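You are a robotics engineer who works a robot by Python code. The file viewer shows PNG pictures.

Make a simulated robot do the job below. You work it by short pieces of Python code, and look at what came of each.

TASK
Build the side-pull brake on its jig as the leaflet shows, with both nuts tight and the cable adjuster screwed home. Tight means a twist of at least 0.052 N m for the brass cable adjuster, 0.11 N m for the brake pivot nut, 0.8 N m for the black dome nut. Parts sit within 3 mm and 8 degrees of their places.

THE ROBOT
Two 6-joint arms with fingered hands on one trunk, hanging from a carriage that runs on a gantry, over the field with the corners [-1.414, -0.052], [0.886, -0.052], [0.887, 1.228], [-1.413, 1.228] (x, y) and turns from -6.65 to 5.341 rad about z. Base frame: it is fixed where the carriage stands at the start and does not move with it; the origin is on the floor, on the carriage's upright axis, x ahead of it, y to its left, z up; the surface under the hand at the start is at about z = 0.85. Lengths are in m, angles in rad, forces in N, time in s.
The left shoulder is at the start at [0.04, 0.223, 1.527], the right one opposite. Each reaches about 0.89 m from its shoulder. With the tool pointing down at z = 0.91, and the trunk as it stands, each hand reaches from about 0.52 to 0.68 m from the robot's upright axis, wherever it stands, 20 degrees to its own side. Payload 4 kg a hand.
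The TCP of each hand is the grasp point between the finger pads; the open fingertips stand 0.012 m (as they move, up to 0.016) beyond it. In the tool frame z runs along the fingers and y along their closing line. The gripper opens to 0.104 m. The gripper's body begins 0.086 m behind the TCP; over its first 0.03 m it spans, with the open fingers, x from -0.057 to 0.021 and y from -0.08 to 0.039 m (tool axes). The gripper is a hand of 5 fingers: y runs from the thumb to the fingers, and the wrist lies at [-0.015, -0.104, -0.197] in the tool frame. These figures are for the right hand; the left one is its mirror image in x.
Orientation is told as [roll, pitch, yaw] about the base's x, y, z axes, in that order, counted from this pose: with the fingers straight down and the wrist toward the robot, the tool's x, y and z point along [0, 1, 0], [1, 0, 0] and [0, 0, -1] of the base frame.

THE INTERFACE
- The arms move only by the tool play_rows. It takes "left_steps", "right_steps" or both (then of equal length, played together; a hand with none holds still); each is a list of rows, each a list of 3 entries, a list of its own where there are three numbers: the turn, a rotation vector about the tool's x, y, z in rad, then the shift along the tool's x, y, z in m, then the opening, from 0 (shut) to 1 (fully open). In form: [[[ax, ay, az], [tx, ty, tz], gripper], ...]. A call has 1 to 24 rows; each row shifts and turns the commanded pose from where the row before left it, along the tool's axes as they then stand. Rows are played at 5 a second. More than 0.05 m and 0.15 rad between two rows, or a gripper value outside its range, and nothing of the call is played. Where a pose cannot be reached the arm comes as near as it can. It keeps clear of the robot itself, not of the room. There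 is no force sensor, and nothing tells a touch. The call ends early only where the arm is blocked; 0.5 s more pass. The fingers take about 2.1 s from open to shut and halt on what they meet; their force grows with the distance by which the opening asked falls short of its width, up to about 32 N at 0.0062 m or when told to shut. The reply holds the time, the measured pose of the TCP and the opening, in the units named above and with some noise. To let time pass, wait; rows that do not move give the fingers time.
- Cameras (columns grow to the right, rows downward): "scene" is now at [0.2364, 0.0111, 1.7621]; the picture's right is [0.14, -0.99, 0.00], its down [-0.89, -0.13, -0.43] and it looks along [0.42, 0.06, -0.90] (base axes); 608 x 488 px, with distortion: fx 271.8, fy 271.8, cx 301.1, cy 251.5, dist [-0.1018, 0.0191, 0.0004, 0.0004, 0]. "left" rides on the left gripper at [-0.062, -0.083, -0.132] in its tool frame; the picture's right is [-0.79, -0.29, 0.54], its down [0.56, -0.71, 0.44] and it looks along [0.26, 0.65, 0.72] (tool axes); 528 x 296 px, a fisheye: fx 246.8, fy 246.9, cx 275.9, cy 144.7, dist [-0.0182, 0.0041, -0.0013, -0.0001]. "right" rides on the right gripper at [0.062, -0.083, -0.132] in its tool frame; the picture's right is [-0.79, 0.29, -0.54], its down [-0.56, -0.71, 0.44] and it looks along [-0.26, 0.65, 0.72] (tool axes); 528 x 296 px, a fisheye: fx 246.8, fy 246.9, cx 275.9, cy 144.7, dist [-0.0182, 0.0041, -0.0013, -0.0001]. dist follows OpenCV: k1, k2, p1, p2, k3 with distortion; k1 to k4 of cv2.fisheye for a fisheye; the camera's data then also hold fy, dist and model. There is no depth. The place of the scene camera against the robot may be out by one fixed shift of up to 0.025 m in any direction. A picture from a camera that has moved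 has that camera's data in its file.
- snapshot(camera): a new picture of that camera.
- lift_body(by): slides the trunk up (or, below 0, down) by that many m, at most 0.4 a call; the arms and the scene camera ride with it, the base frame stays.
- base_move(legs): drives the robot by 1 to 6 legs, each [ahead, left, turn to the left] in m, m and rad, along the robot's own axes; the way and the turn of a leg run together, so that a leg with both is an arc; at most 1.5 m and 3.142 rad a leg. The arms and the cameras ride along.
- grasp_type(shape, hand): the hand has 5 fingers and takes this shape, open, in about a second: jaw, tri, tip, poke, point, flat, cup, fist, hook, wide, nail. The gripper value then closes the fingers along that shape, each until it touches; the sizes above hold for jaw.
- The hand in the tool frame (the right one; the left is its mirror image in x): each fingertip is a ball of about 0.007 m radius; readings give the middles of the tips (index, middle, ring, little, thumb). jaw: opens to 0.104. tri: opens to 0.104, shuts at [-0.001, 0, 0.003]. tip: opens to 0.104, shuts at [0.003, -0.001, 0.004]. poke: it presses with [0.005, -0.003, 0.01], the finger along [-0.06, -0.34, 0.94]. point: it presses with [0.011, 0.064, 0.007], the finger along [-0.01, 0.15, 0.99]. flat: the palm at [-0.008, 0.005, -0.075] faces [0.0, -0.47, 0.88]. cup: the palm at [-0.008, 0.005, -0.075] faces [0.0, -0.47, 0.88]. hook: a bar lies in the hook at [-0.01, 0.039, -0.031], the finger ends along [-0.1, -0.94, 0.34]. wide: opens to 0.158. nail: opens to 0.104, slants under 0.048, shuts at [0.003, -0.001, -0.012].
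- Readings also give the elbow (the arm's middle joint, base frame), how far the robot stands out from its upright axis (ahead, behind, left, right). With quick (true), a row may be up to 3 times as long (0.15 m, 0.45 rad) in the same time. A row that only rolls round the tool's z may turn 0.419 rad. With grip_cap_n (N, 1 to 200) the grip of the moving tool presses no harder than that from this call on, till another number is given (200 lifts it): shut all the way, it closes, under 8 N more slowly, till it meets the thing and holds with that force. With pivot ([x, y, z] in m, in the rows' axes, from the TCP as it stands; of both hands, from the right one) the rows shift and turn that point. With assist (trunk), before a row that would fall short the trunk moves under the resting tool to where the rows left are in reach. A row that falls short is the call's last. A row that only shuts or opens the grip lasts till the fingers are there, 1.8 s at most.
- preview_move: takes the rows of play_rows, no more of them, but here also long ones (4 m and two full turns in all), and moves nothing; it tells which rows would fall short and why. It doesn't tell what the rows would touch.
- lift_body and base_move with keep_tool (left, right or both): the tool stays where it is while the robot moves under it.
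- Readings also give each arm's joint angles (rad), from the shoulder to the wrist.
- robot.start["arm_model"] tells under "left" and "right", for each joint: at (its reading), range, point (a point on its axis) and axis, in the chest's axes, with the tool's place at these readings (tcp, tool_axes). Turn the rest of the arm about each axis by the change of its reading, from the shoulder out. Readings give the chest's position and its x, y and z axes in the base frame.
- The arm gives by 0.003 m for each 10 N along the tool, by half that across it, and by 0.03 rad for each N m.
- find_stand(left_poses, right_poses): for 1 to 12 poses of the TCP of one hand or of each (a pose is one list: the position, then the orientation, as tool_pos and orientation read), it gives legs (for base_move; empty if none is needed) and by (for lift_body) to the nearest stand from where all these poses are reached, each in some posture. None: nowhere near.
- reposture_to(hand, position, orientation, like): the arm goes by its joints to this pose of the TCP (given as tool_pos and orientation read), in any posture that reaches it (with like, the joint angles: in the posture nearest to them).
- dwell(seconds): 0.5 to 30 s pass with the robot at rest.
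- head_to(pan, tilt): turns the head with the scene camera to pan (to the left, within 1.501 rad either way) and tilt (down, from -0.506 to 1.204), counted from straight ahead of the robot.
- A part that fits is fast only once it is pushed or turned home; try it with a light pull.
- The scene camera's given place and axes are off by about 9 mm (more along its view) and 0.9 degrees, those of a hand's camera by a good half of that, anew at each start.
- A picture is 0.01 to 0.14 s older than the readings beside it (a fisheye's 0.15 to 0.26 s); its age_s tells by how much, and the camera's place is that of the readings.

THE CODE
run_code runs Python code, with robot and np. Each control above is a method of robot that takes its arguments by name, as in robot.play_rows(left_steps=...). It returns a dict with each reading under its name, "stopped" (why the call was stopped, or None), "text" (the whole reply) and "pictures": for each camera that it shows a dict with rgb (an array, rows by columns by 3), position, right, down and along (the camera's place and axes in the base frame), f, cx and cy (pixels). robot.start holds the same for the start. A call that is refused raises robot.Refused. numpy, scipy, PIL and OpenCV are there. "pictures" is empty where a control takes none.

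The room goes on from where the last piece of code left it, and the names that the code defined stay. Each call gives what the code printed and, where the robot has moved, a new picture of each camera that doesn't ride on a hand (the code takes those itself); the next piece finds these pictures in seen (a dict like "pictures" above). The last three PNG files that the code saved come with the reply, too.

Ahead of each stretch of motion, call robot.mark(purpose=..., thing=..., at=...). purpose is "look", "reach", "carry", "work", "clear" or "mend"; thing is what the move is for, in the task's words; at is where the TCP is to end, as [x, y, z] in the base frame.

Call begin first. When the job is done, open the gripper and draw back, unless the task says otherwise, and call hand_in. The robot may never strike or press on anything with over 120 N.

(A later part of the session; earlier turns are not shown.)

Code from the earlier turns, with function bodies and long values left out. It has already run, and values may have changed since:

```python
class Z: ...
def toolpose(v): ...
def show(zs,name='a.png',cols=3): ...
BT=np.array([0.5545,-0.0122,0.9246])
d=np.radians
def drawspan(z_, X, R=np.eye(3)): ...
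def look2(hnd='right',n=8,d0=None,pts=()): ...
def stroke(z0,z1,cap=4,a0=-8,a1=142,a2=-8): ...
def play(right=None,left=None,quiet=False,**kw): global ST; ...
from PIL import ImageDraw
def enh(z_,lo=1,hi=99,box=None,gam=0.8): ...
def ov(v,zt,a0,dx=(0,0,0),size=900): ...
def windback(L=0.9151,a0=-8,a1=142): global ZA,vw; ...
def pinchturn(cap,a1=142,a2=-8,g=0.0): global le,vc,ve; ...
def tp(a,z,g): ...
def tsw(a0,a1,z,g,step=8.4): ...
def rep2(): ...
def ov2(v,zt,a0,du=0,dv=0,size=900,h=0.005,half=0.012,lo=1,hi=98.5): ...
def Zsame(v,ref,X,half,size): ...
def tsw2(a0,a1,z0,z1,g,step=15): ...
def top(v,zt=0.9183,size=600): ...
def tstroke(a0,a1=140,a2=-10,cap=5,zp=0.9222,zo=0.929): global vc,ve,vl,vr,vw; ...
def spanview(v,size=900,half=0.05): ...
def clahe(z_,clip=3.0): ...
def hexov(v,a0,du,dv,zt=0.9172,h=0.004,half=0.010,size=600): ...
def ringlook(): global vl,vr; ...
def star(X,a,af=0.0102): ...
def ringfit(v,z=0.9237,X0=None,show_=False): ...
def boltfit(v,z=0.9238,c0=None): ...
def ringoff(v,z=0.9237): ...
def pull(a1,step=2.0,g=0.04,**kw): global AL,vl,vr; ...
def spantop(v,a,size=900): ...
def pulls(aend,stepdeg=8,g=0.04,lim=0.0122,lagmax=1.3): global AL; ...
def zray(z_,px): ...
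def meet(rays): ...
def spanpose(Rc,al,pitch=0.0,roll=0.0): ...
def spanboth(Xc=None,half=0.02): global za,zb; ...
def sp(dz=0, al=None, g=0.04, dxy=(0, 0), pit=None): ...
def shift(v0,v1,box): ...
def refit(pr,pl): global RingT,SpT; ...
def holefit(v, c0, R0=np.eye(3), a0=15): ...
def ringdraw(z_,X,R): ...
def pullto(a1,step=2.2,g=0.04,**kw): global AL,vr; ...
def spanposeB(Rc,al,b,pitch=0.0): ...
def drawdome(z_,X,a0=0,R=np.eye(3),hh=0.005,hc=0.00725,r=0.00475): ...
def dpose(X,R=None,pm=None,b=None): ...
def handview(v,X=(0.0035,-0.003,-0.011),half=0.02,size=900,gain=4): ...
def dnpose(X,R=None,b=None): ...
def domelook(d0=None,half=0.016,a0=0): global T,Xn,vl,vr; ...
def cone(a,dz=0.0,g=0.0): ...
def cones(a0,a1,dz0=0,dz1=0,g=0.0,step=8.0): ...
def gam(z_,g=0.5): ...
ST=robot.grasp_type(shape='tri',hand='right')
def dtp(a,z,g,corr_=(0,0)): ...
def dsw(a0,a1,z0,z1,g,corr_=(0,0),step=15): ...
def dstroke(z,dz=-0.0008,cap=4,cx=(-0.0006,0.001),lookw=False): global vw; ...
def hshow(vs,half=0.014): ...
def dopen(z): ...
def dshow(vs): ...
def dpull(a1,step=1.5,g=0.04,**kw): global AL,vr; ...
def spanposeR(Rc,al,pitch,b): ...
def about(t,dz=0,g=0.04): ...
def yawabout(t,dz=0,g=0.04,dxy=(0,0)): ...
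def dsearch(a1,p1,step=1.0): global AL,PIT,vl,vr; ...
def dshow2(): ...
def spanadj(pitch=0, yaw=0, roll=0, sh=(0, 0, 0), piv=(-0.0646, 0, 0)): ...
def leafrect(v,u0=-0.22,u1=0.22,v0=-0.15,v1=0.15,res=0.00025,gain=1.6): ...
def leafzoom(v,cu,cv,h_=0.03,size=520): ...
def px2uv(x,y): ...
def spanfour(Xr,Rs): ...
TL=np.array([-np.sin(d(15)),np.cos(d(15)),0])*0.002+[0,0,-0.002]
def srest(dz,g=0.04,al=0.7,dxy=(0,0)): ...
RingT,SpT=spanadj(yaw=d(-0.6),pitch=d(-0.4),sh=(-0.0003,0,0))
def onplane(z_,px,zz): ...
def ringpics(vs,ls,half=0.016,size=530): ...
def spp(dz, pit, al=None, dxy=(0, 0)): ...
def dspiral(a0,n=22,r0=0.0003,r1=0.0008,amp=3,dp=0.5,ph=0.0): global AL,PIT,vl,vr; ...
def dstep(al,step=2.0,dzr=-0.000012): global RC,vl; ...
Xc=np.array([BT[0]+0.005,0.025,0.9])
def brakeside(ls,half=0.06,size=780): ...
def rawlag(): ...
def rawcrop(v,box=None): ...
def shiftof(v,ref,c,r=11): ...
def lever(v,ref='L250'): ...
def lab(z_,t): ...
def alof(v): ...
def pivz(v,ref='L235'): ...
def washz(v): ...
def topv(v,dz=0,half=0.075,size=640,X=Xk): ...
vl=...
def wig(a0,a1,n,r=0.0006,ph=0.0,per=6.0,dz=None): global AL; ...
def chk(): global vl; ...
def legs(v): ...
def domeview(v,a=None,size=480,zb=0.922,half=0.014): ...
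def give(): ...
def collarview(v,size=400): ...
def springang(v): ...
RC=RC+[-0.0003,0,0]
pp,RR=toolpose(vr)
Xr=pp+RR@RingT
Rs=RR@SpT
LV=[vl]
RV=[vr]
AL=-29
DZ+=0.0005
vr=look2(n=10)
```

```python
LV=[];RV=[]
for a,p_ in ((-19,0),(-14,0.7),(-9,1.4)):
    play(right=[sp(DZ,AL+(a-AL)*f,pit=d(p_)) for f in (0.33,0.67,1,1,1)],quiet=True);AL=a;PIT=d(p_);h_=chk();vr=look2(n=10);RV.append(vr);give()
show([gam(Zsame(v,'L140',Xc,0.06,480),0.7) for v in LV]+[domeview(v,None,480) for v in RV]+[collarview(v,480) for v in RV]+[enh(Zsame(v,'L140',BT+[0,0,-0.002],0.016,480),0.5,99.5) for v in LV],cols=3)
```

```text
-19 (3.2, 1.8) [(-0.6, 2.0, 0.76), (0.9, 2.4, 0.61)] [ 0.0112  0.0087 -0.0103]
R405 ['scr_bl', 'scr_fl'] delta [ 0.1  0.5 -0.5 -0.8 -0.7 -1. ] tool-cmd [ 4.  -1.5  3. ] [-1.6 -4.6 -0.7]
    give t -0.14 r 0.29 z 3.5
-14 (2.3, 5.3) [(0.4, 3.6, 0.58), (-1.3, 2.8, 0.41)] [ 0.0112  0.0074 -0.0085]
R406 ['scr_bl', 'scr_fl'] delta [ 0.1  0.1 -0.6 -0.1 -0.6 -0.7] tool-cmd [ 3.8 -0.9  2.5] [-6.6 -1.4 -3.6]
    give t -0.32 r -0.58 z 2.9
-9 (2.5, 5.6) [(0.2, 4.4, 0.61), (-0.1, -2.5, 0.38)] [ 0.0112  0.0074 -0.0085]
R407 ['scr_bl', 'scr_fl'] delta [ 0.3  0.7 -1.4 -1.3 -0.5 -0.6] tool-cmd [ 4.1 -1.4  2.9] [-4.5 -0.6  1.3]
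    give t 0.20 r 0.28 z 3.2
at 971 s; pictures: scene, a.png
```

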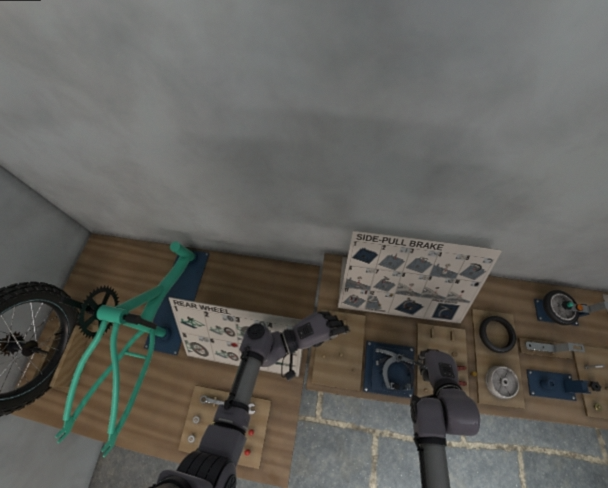

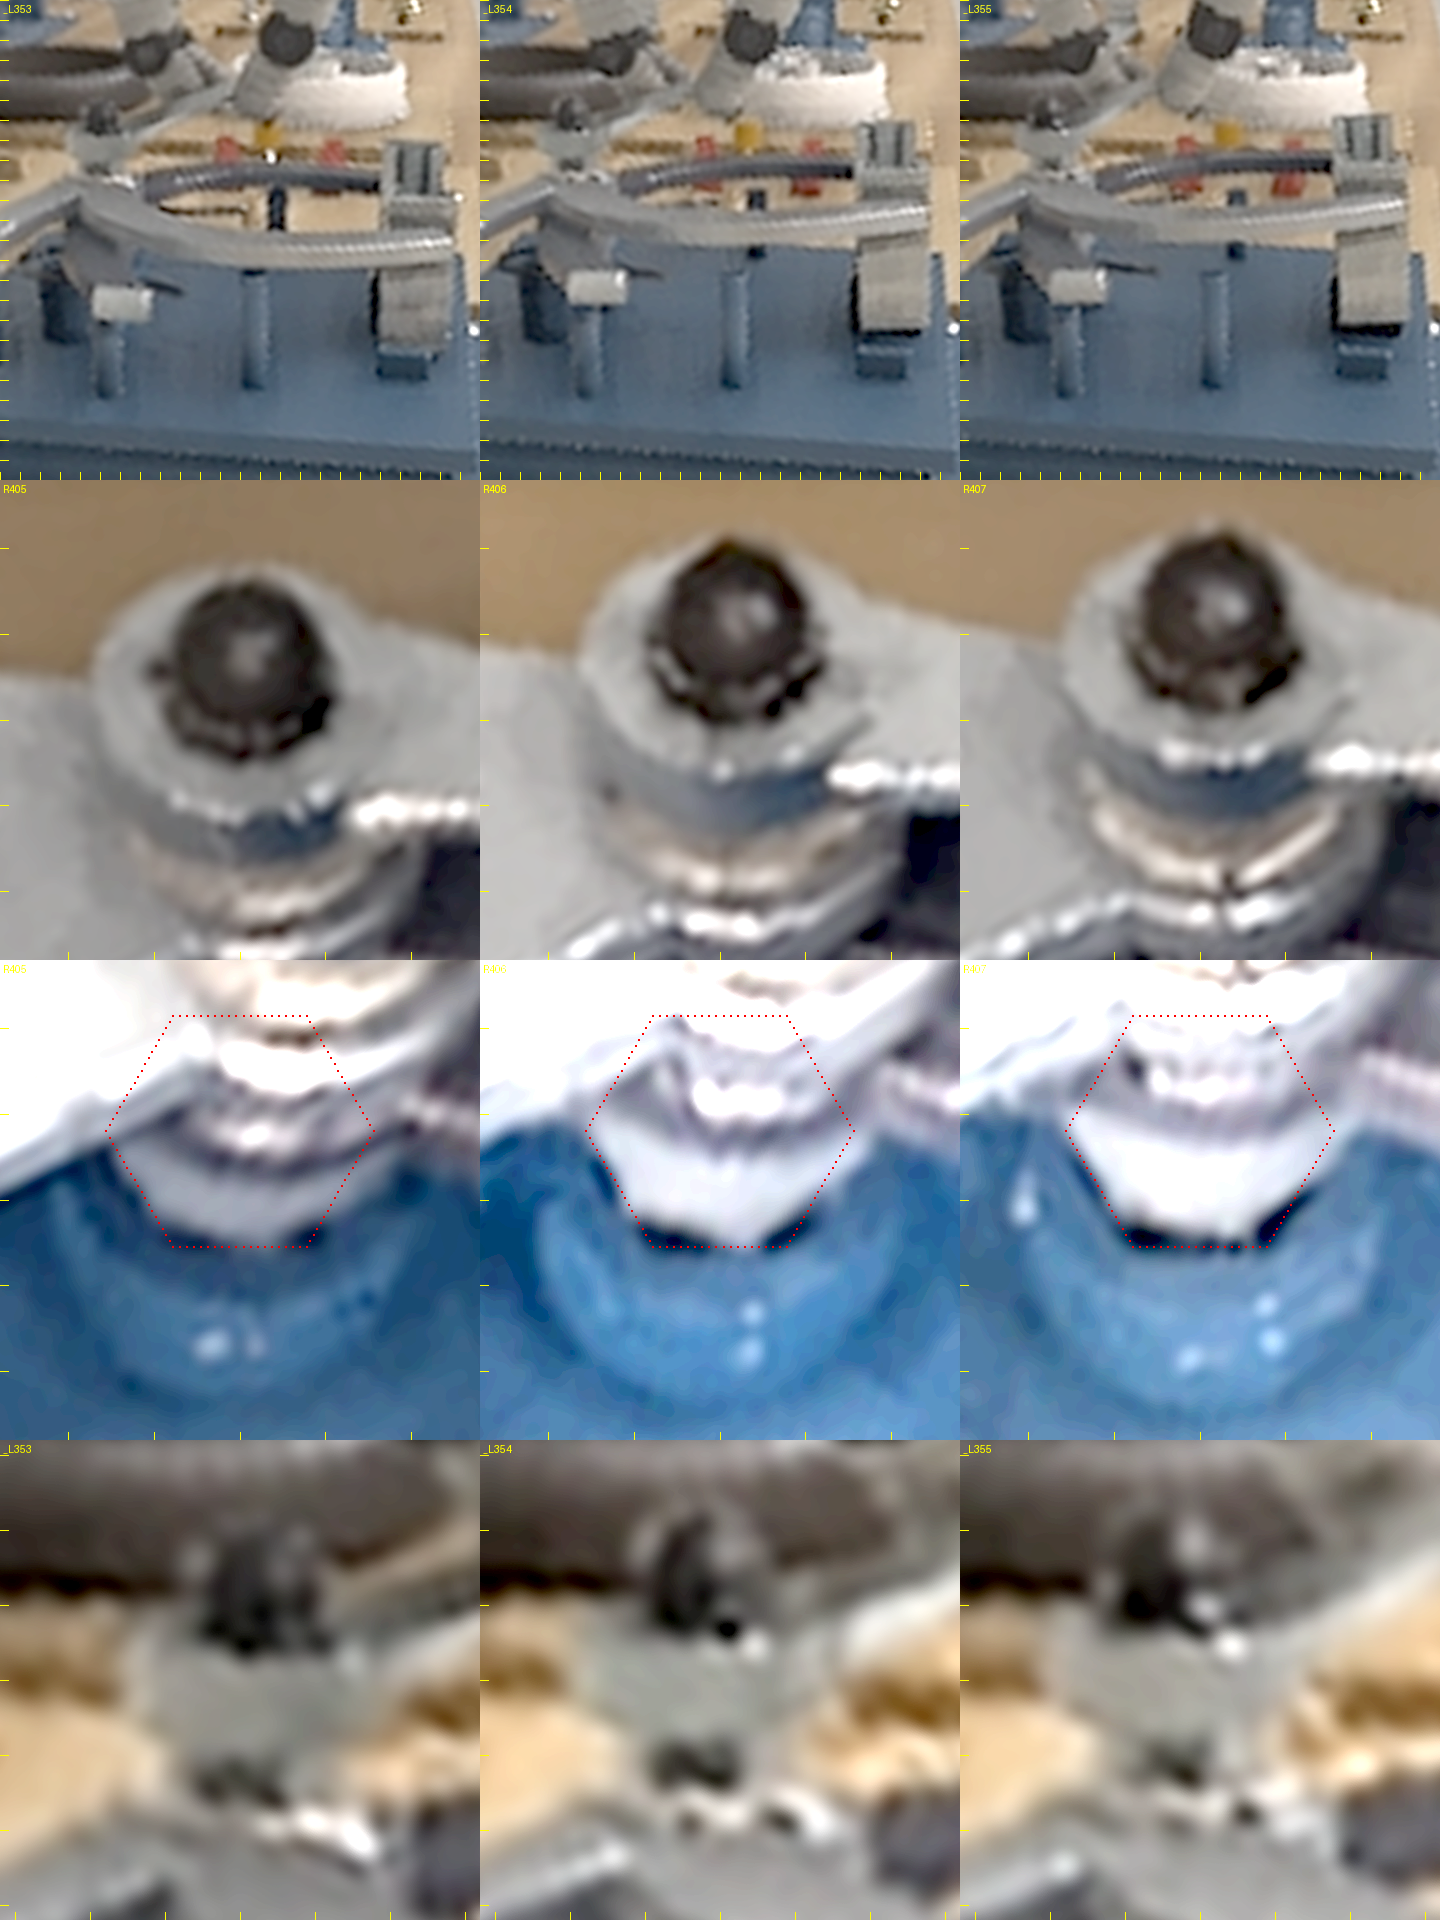

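```python
LV=[];RV=[]
poses=[sp(DZ,-9+3*f,dxy=(0.0007*f,0.0022*f)) for f in (0.25,0.5,0.75,1,1,1)]
play(right=poses,quiet=True);RC=RC+[0.0007,0.0022,0];AL=-6;h_=chk();vr=look2(n=10);RV.append(vr);give()
def four(LV,RV,size=480):
    show([gam(Zsame(v,'L140',Xc,0.06,size),0.7) for v in LV]+[domeview(v,None,size) for v in RV]+[collarview(v,size) for v in RV]+[enh(Zsame(v,'L140',BT+[0,0,-0.002],0.016,size),0.5,99.5) for v in LV],cols=len(LV) if len(LV)>1 else 4)
four(LV,RV)
```

```text
-6 (4.4, 4.5) [(-0.2, 4.3, 0.75), (-1.6, 3.1, 0.48)] [ 0.0112  0.0074 -0.0085]
R408 ['scr_bl', 'scr_fl'] delta [-0.2  0.6 -2.2 -1.1 -1.9 -0.2] tool-cmd [ 3.3 -1.6  3.4] [-2.1 -2.4 -1.4]
    give t -0.19 r -0.69 z 3.5
at 973 s; pictures: scene, a.png
```

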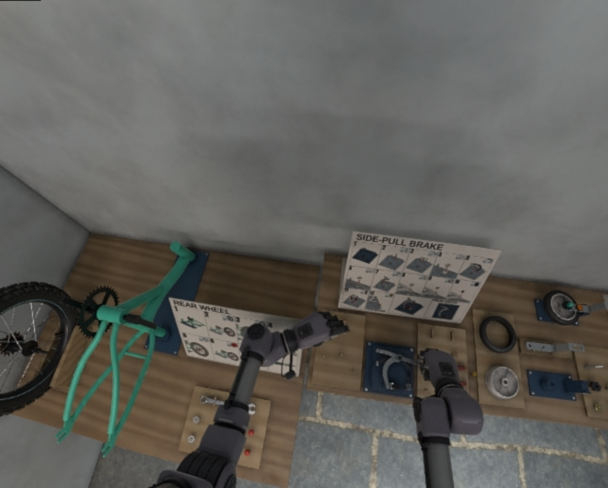

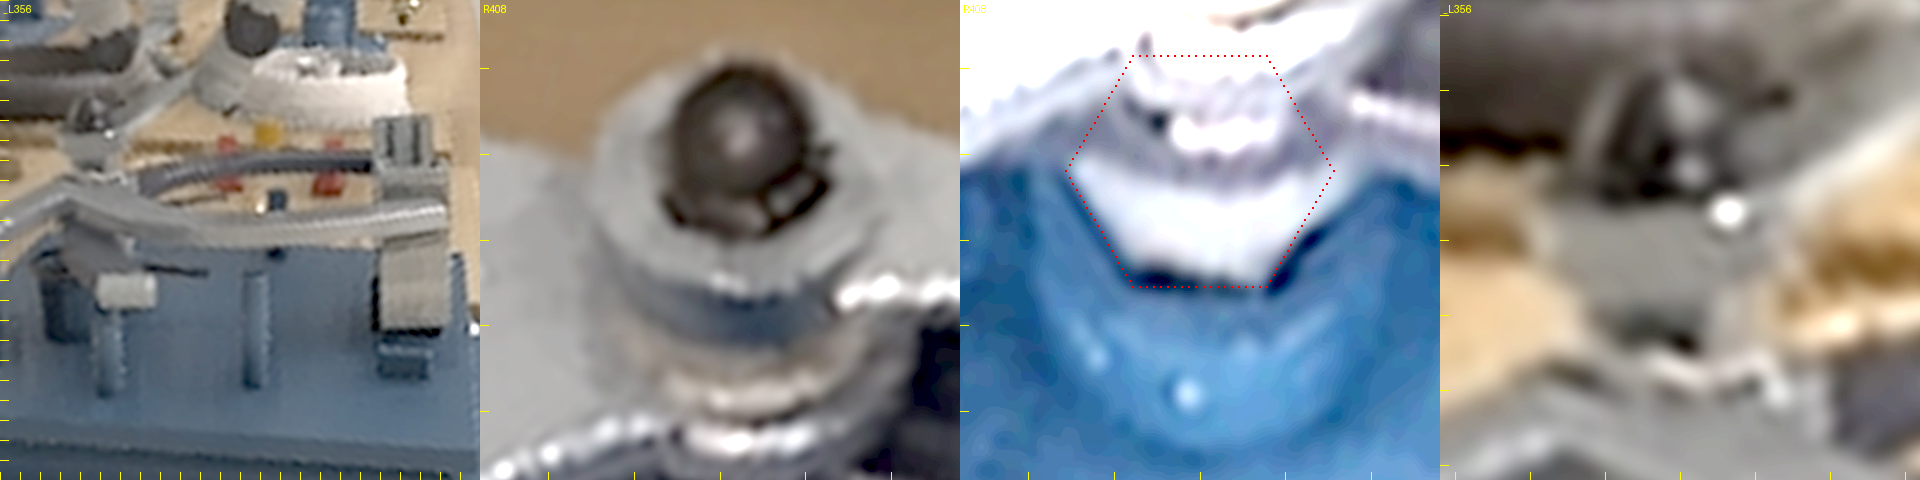

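```python
XH=np.array([BT[0],BT[1]+0.078,0.89])
zs=[gam(Z(v,XH,0.05,'side',640),0.7) for v in ('R331','R405','R408')]+[gam(Zsame(v,'L140',XH,0.035,640),0.7) for v in ('L235','L353','L356')]
show(zs,cols=3)
pp,RR=toolpose(vr);Xr=pp+RR@RingT;Rs=RR@SpT
show([drawspan(gam(Z(vr,Xr+Rs@[-0.03,0,0],0.045,'side',800),0.8),Xr,Rs),drawspan(gam(Zsame(vl,'L140',Xr+Rs@[-0.03,0,0],0.045,800),0.8),Xr+TL,Rs)],name='b.png',cols=2)
```

```text
at 973 s; pictures: a.png, b.png
```

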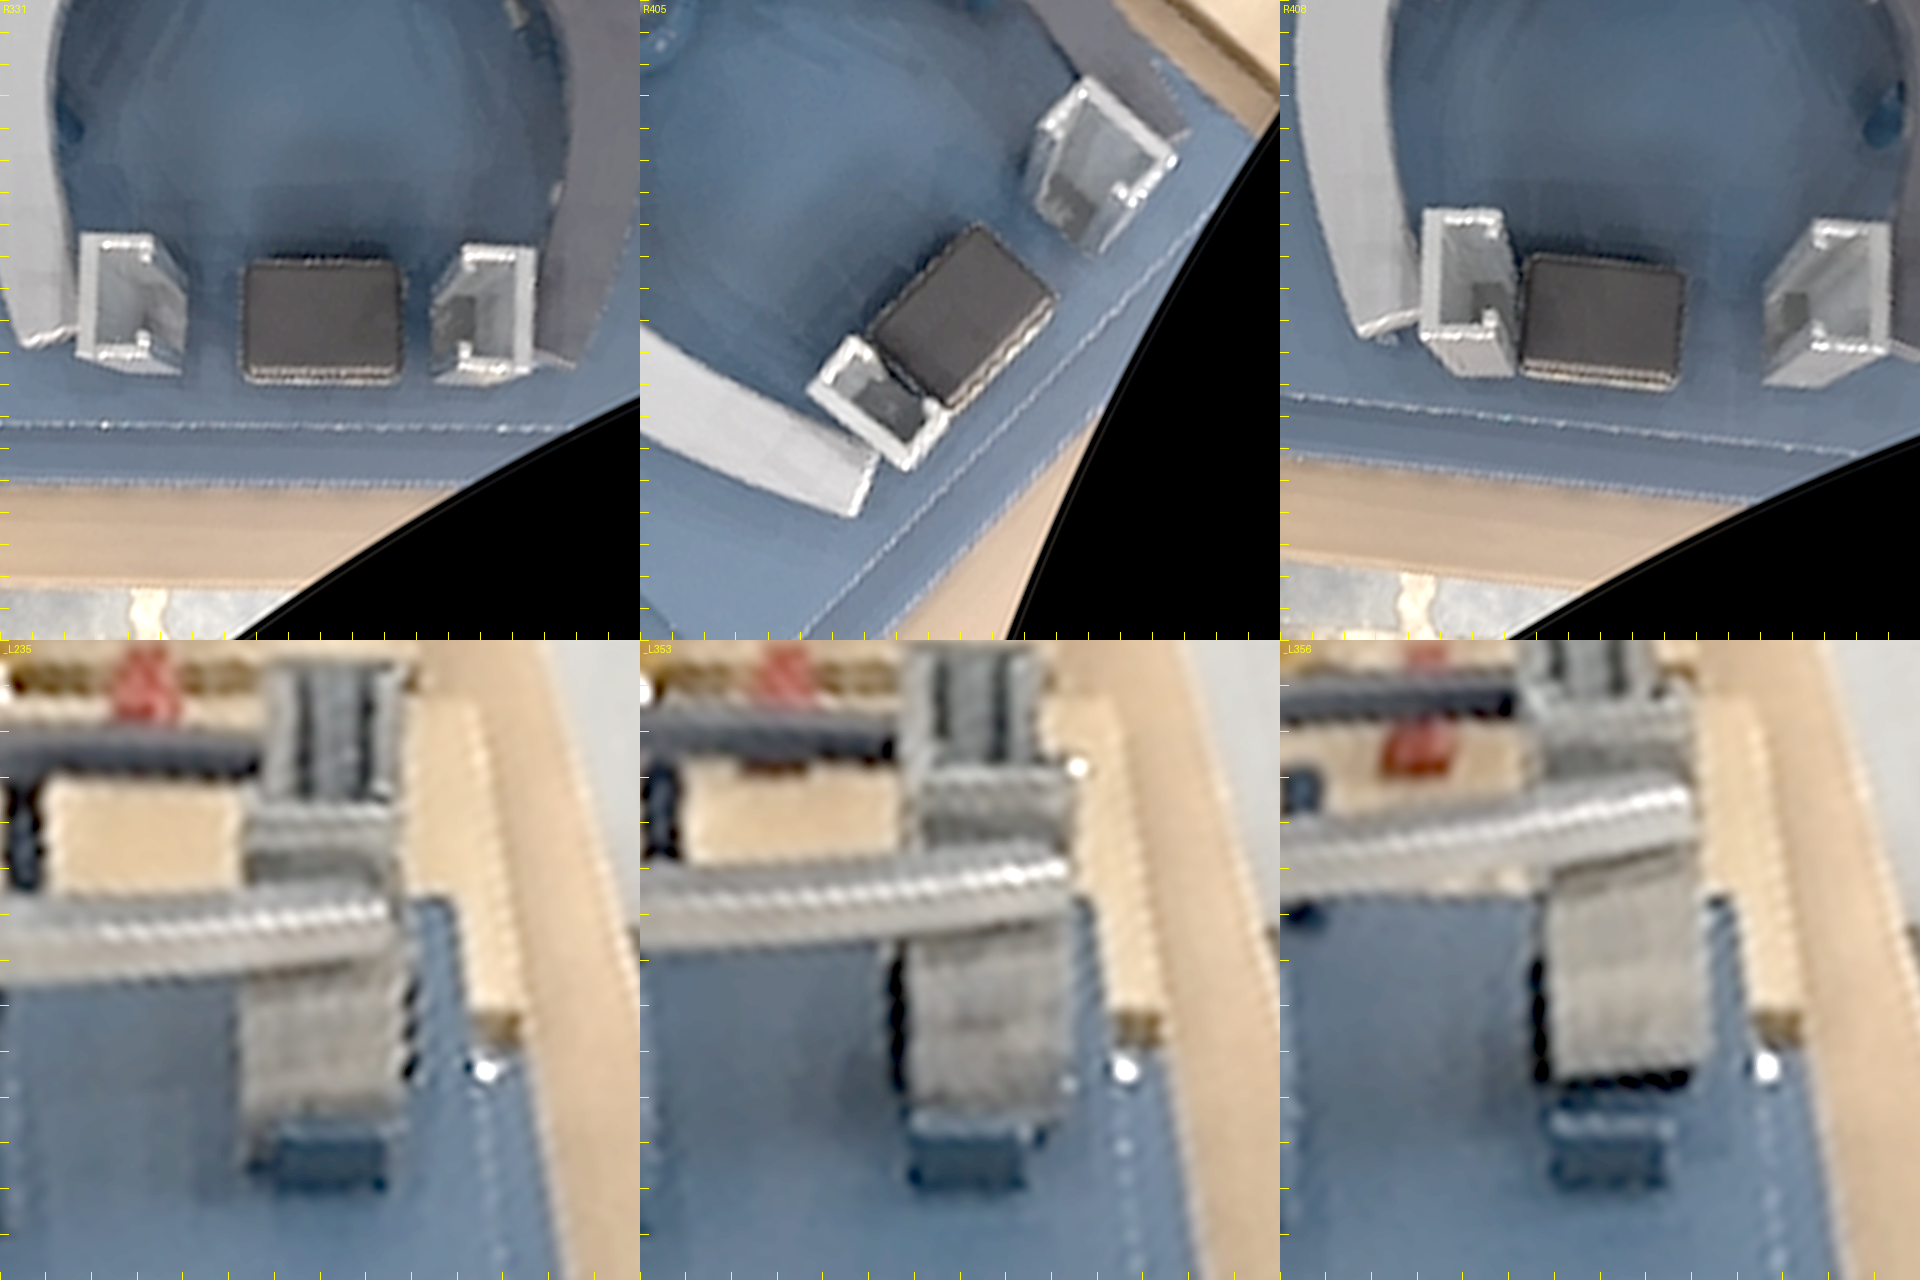

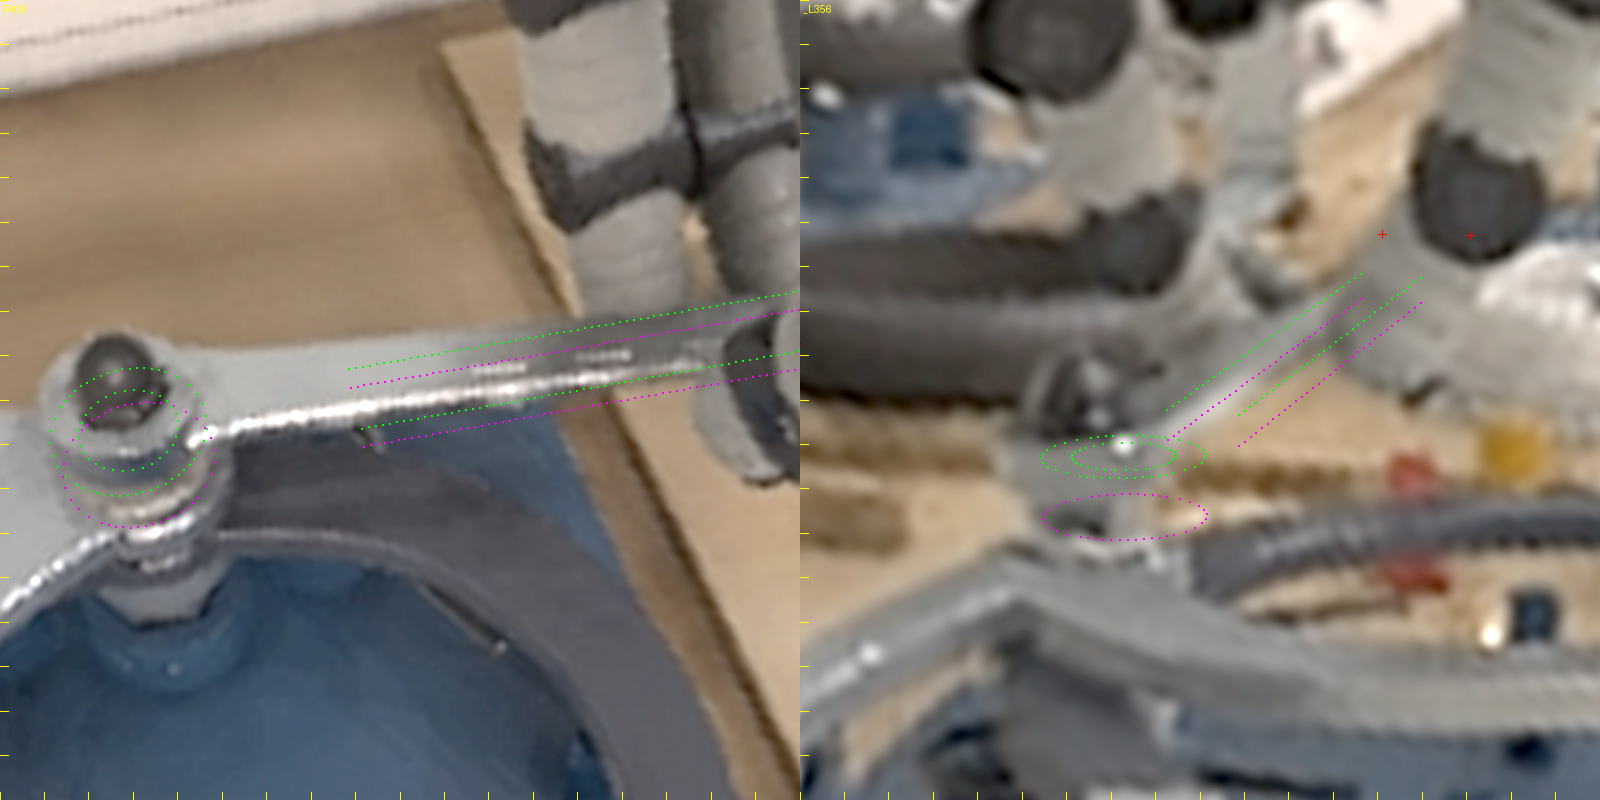

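```python
LV=[];RV=[]
for a in (-3,0):
    play(right=[sp(DZ,AL+(a-AL)*f) for f in (0.5,1,1,1)],quiet=True);AL=a;h_=chk();vr=look2(n=10);RV.append(vr);give()
four(LV,RV)
```

```text
-3 (5.5, 4.3) [(-1.2, 4.5, 0.69), (-1.8, 2.0, 0.59)] [ 0.0112  0.0074 -0.0092]
R409 ['scr_fl'] delta [-0.1  0.1 -0.1 -0.1 -0.3 -0.1] tool-cmd [ 3.4 -1.6  4.9] [-5.4 -1.7 -2.3]
    give t 0.59 r -1.13 z 4.9
0 (6.6, 5.0) [(-1.9, 4.5, 0.44), (-1.6, 3.8, 0.61)] [ 0.0112  0.0074 -0.01  ]
R410 ['scr_fl'] delta [-0.   0.4 -0.  -0.8 -0.1 -0.3] tool-cmd [ 3.4 -1.   3.3] [-1.2 -3.2  3.5]
    give t 0.13 r -0.81 z 3.4
at 975 s; pictures: scene, a.png
```

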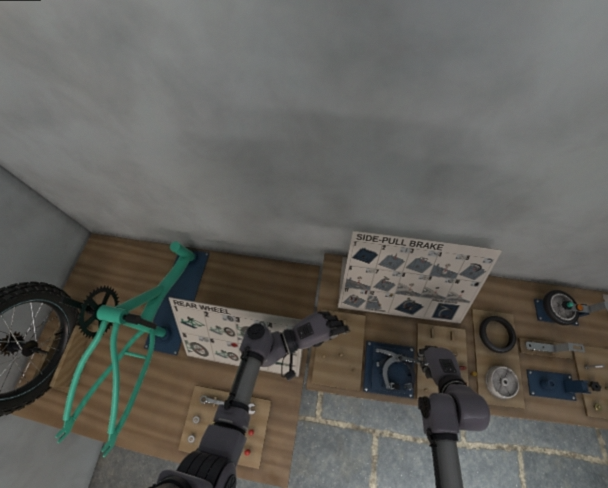

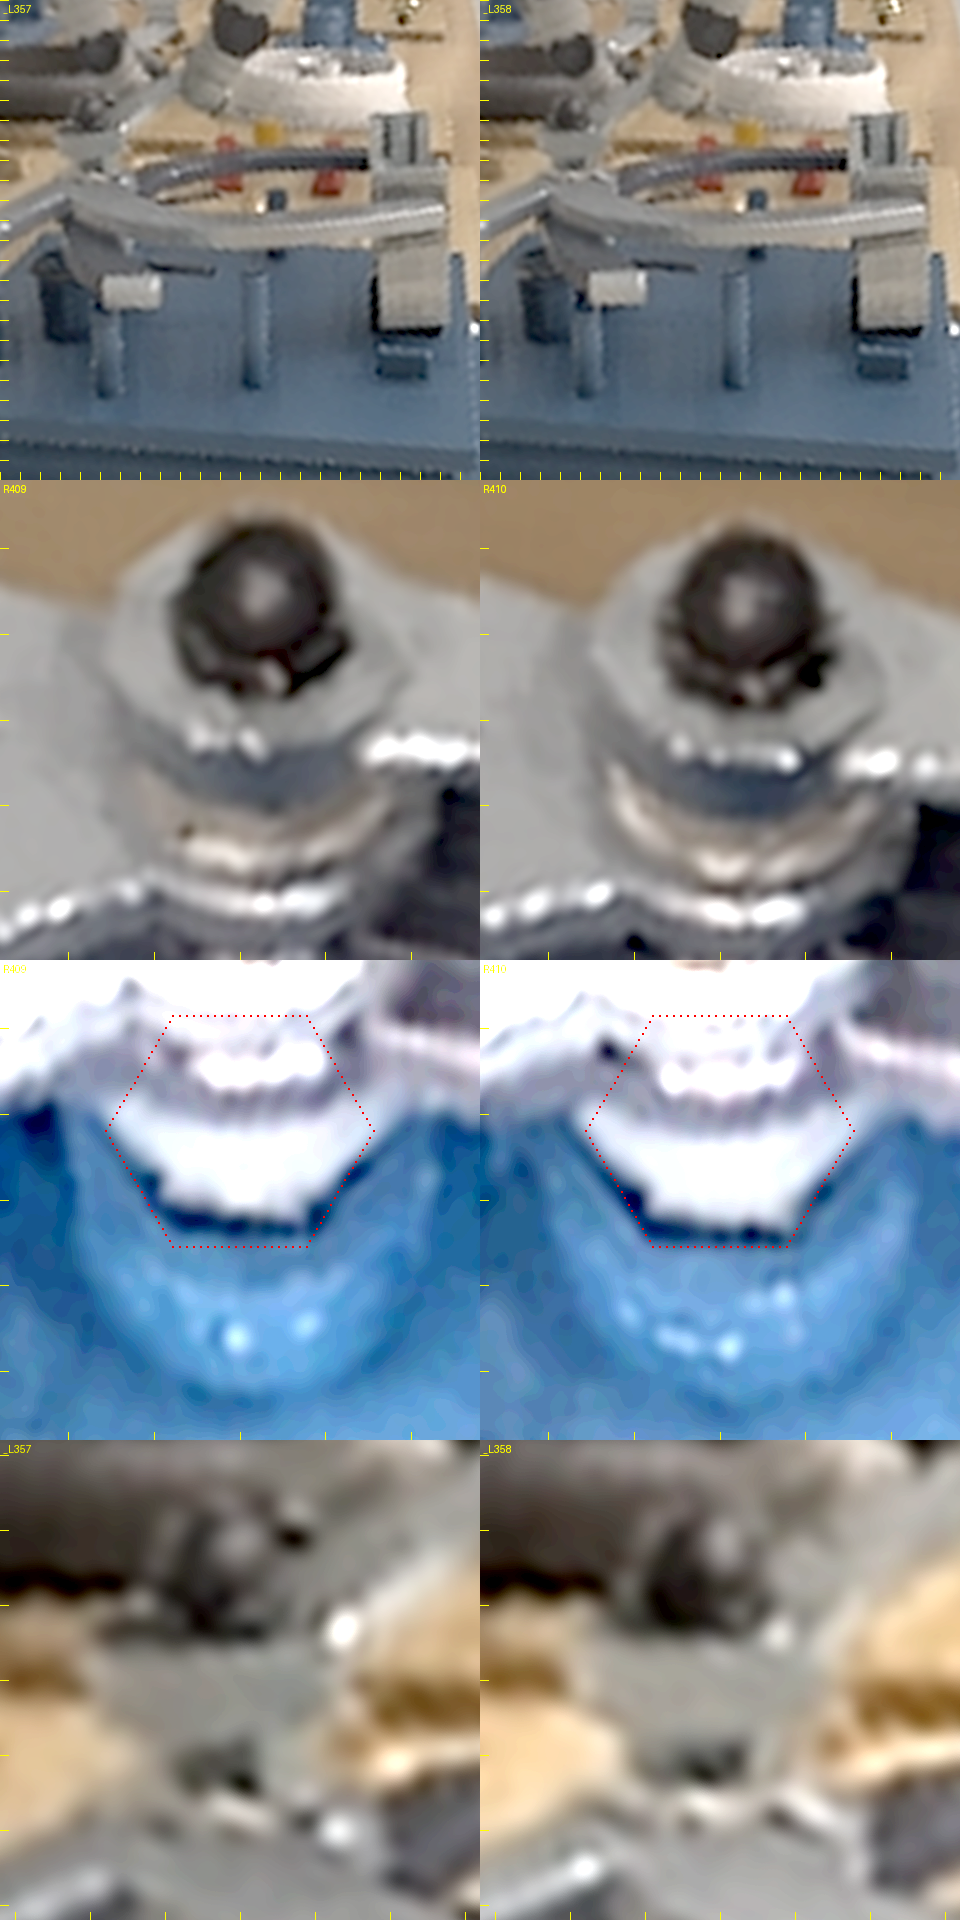

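```python
LV=[];RV=[]
als=[-3,-6,-9,-12,-15,-17,-17,-17]
poses=[sp(DZ,a,dxy=(-0.0003*min(1,(i+1)/5),-0.0012*min(1,(i+1)/5)),pit=d(max(0.5,1.4-0.3*(i+1)))) for i,a in enumerate(als)]
play(right=poses,quiet=True);RC=RC+[-0.0003,-0.0012,0];AL=-17;PIT=d(0.5);h_=chk();vr=look2(n=10);RV.append(vr);give()
four(LV,RV)
pp,RR=toolpose(vr);Xr=pp+RR@RingT;Rs=RR@SpT
show([drawspan(gam(Z(vr,Xr+Rs@[-0.03,0,0],0.045,'side',800),0.8),Xr,Rs),gam(Z(vr,XH,0.05,'side',800),0.7)],name='b.png',cols=2)
```

```text
-17 (5.1, 3.5) [(-1.5, 4.5, 0.66), (-1.1, 1.3, 0.54)] [ 0.0112  0.0074 -0.0092]
R411 ['scr_bl', 'scr_fl'] delta [-0.4  0.2 -0.4 -0.4 -1.   0. ] tool-cmd [ 3.8 -1.5  3.8] [-7.2 -4.2  3.7]
    give t -0.13 r -0.23 z 3.7
at 976 s; pictures: scene, a.png, b.png
```

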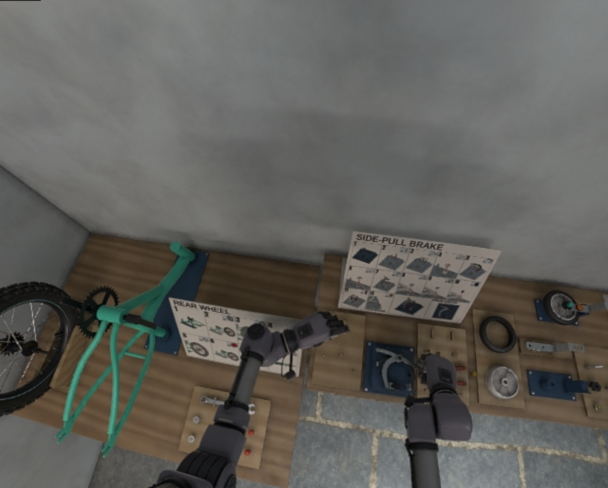

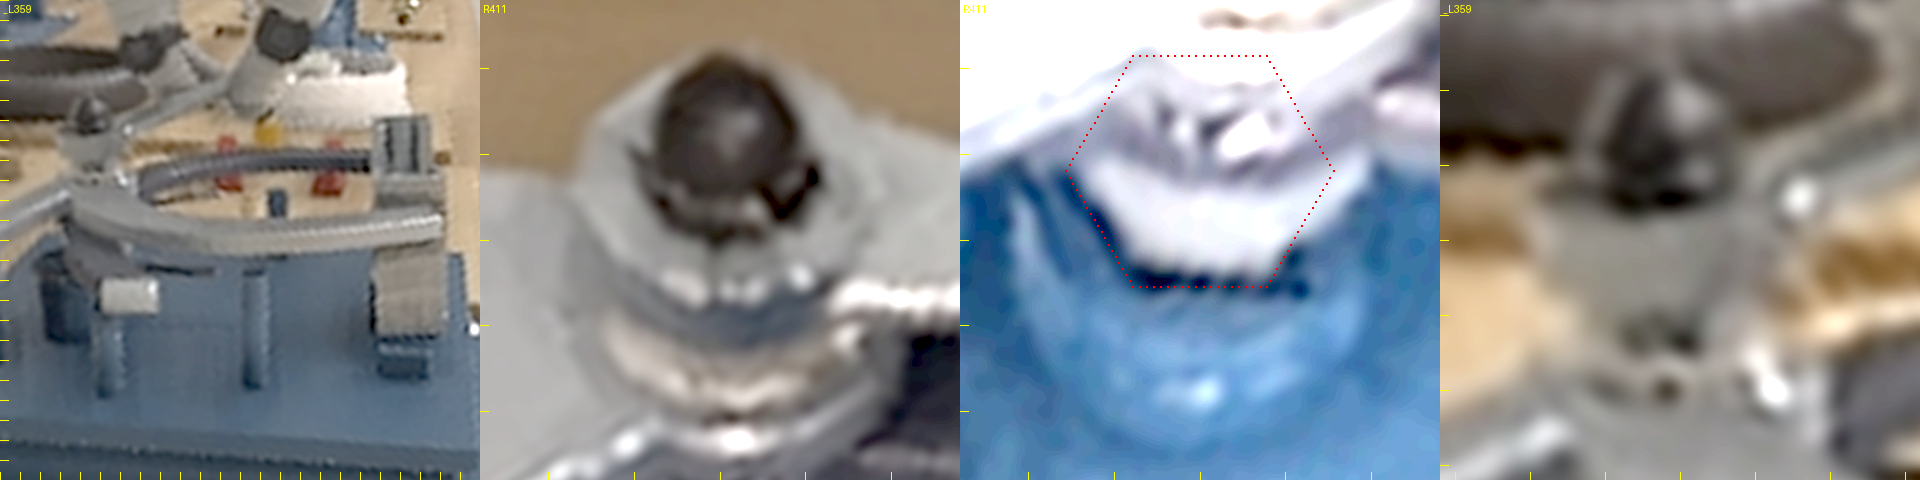

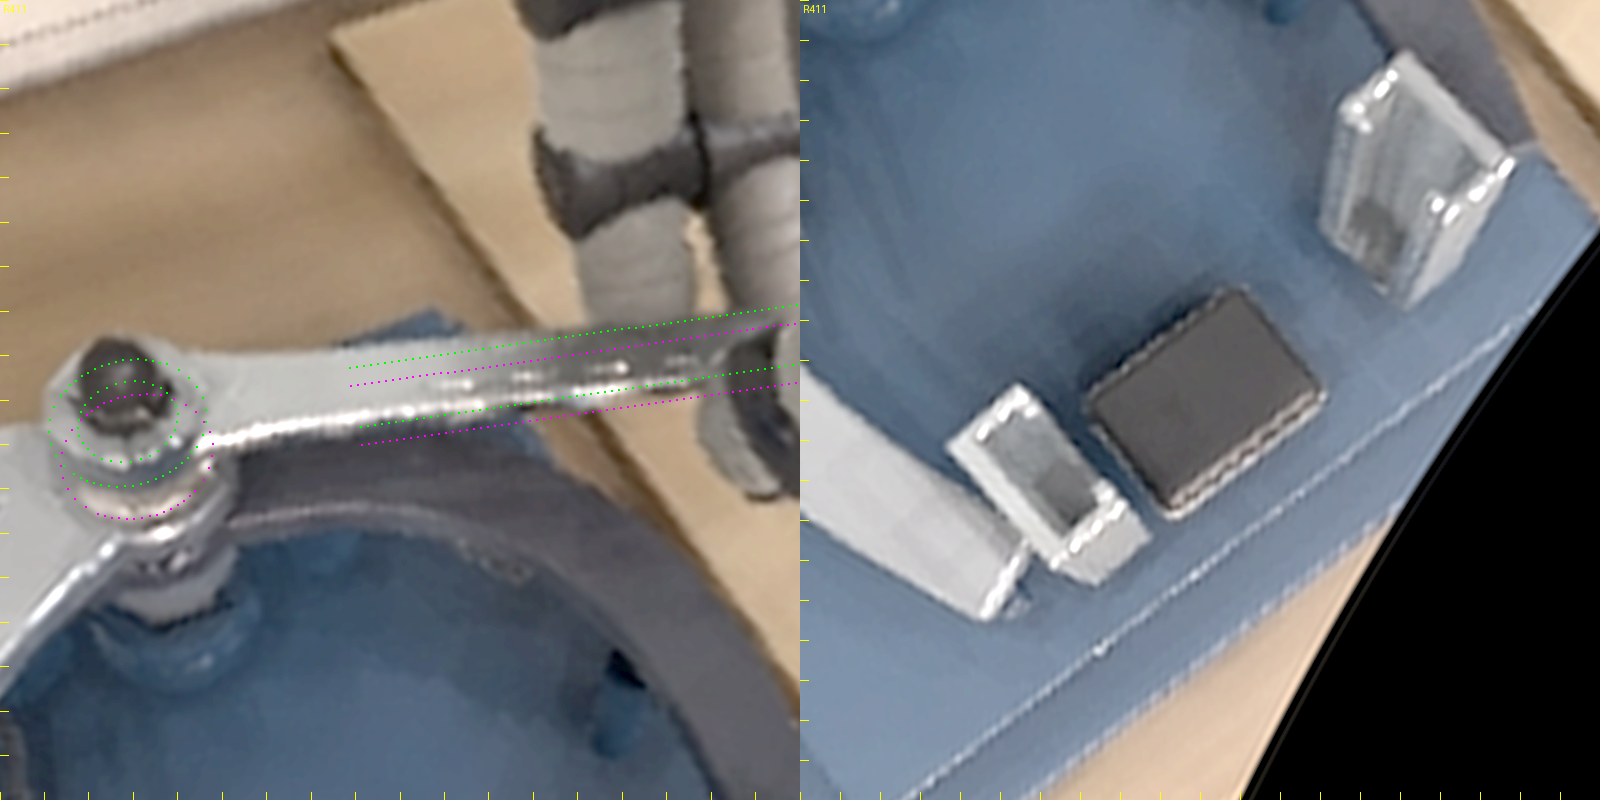

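```python
LV=[];RV=[]
poses=[sp(DZ,-17,dxy=(0.0006*f,0.003*f)) for f in (0.25,0.5,0.75,1,1,1)]
play(right=poses,quiet=True);RC=RC+[0.0006,0.003,0];h_=chk();vr=look2(n=10);RV.append(vr);give()
four(LV,RV)
pp,RR=toolpose(vr);Xr=pp+RR@RingT;Rs=RR@SpT
show([drawspan(gam(Z(vr,Xr+Rs@[-0.03,0,0],0.045,'side',800),0.8),Xr,Rs),gam(Z(vr,XH,0.05,'side',800),0.7)],name='b.png',cols=2)
```

```text
-17 (5.6, 4.5) [(-0.7, 4.5, 0.7), (-1.6, 2.6, 0.6)] [ 0.0115  0.0074 -0.0092]
R412 ['scr_bl', 'scr_fl'] delta [-0.5  0.2 -0.5 -0.4 -1.3 -0. ] tool-cmd [ 3.5 -2.4  2.4] [-5.3 -4.4  5.3]
    give t 0.75 r -0.32 z 2.4
at 979 s; pictures: scene, a.png, b.png
```

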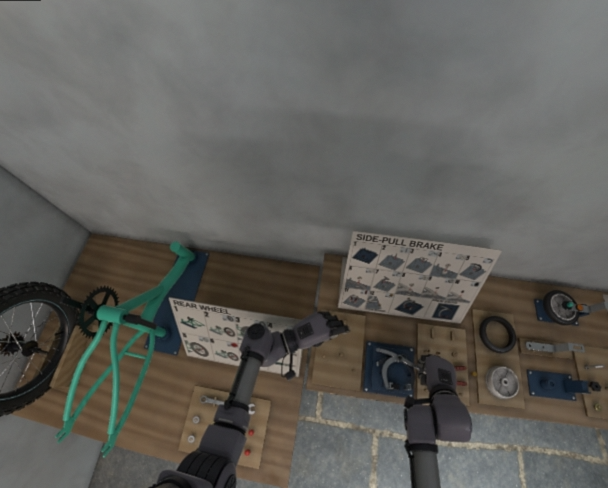

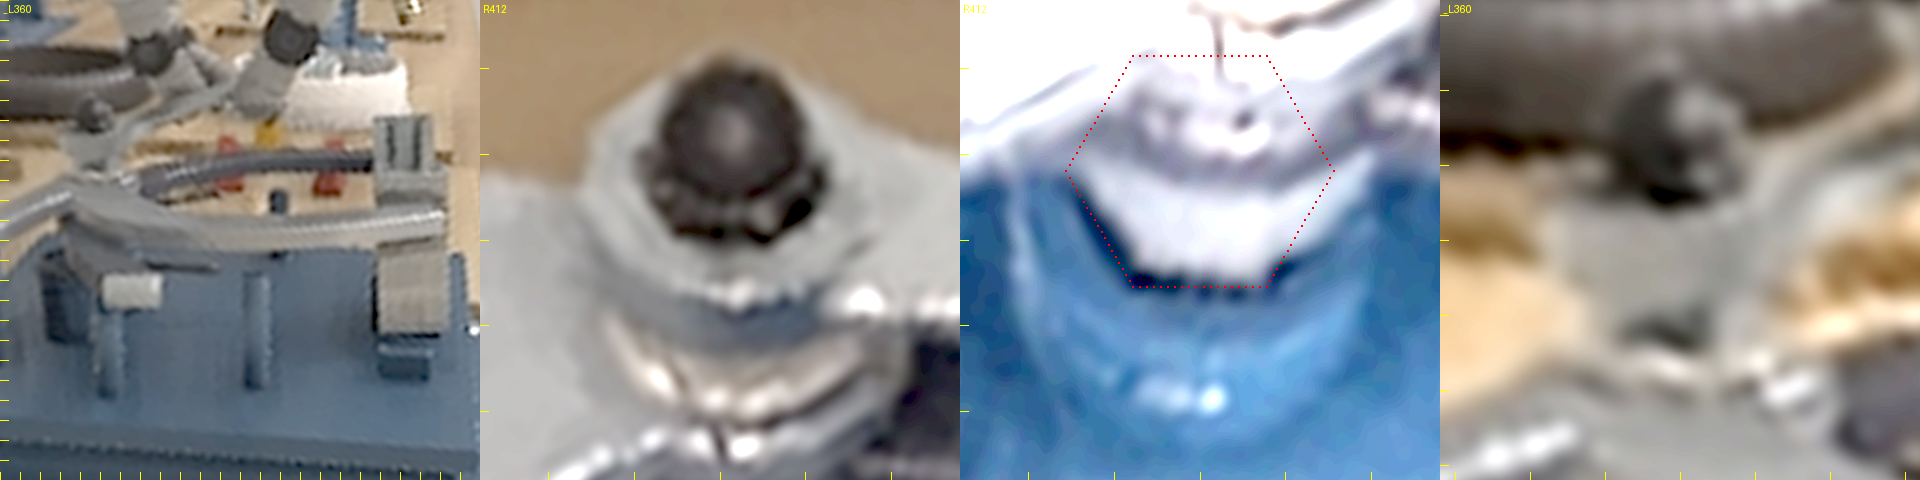

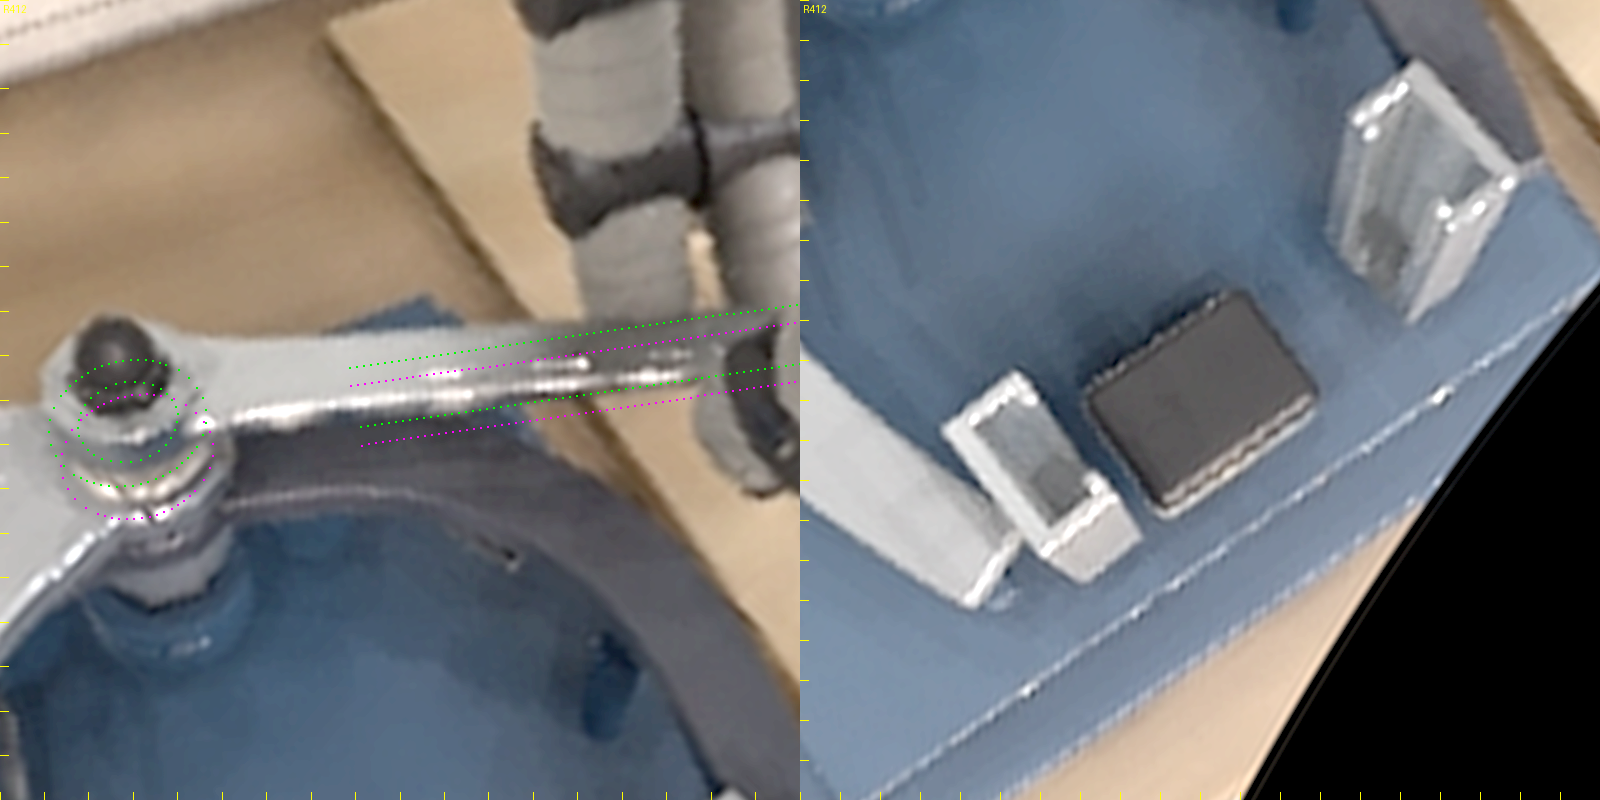

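```python
def dometop(v,X,a=None,size=480):
    z_=enh(Z(v,X,0.009,'top',size),0.5,80,gam=0.7);z_.d=ImageDraw.Draw(z_.im)
    return z_
zs=[]
for v,dx,dy in (('R403',0.0002,0.0004),('R405',-0.0006,-0.0002),('R407',-0.0006,-0.0028),('R408',-0.0008,-0.0028),('R409',-0.001,-0.003),('R410',-0.001,-0.003),('R411',-0.0008,-0.003),('R412',-0.001,-0.0025)):
    zs.append(dometop(v,np.array([BT[0]+dx,BT[1]+dy,0.9275])))
Xk=np.array([BT[0],BT[1]+0.003,0.8925])
zs+=[enh(Z(v,Xk,0.011,'top',480),0.5,90,gam=0.7) for v in ('R403','R405','R407','R408','R409','R410','R411','R412')]
show(zs,cols=4)
```

```text
at 979 s; pictures: a.png
```

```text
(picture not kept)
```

```python
LV=[];RV=[]
poses=[sp(DZ,-17-5*f,dxy=(-0.0007*f,-0.0035*f)) for f in (0.33,0.67,1,1,1)]
play(right=poses,quiet=True);RC=RC+[-0.0007,-0.0035,0];AL=-22;h_=chk();vr=look2(n=10);RV.append(vr)
for a in (-24.5,-27):
    if lever(vl)[0]<2.5:break
    play(right=[sp(DZ,a)]*3,quiet=True);AL=a;h_=chk();vr=look2(n=10);RV.append(vr)
four(LV,RV)
```

```text
-22 (4.0, 3.0) [(-1.6, 4.2, 0.73), (-0.4, 1.0, 0.55)] [ 0.012   0.0089 -0.0092]
R413 ['scr_bl', 'scr_fl'] delta [-0.   0.1 -0.1 -0.1 -0.7 -0.9] tool-cmd [ 3.8 -1.7  2.8] [-5.9 -5.9  3.1]
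-24.5 (2.4, 3.3) [(-0.6, 4.0, 0.82), (-0.3, 1.0, 0.51)] [ 0.0111  0.0089 -0.0092]
R414 ['scr_bl', 'scr_fl'] delta [-0.6  0.7 -0.3 -1.1 -2.1 -1.4] tool-cmd [ 3.5 -2.1  3.6] [-5.9 -4.4  3.8]
at 981 s; pictures: scene, a.png
```

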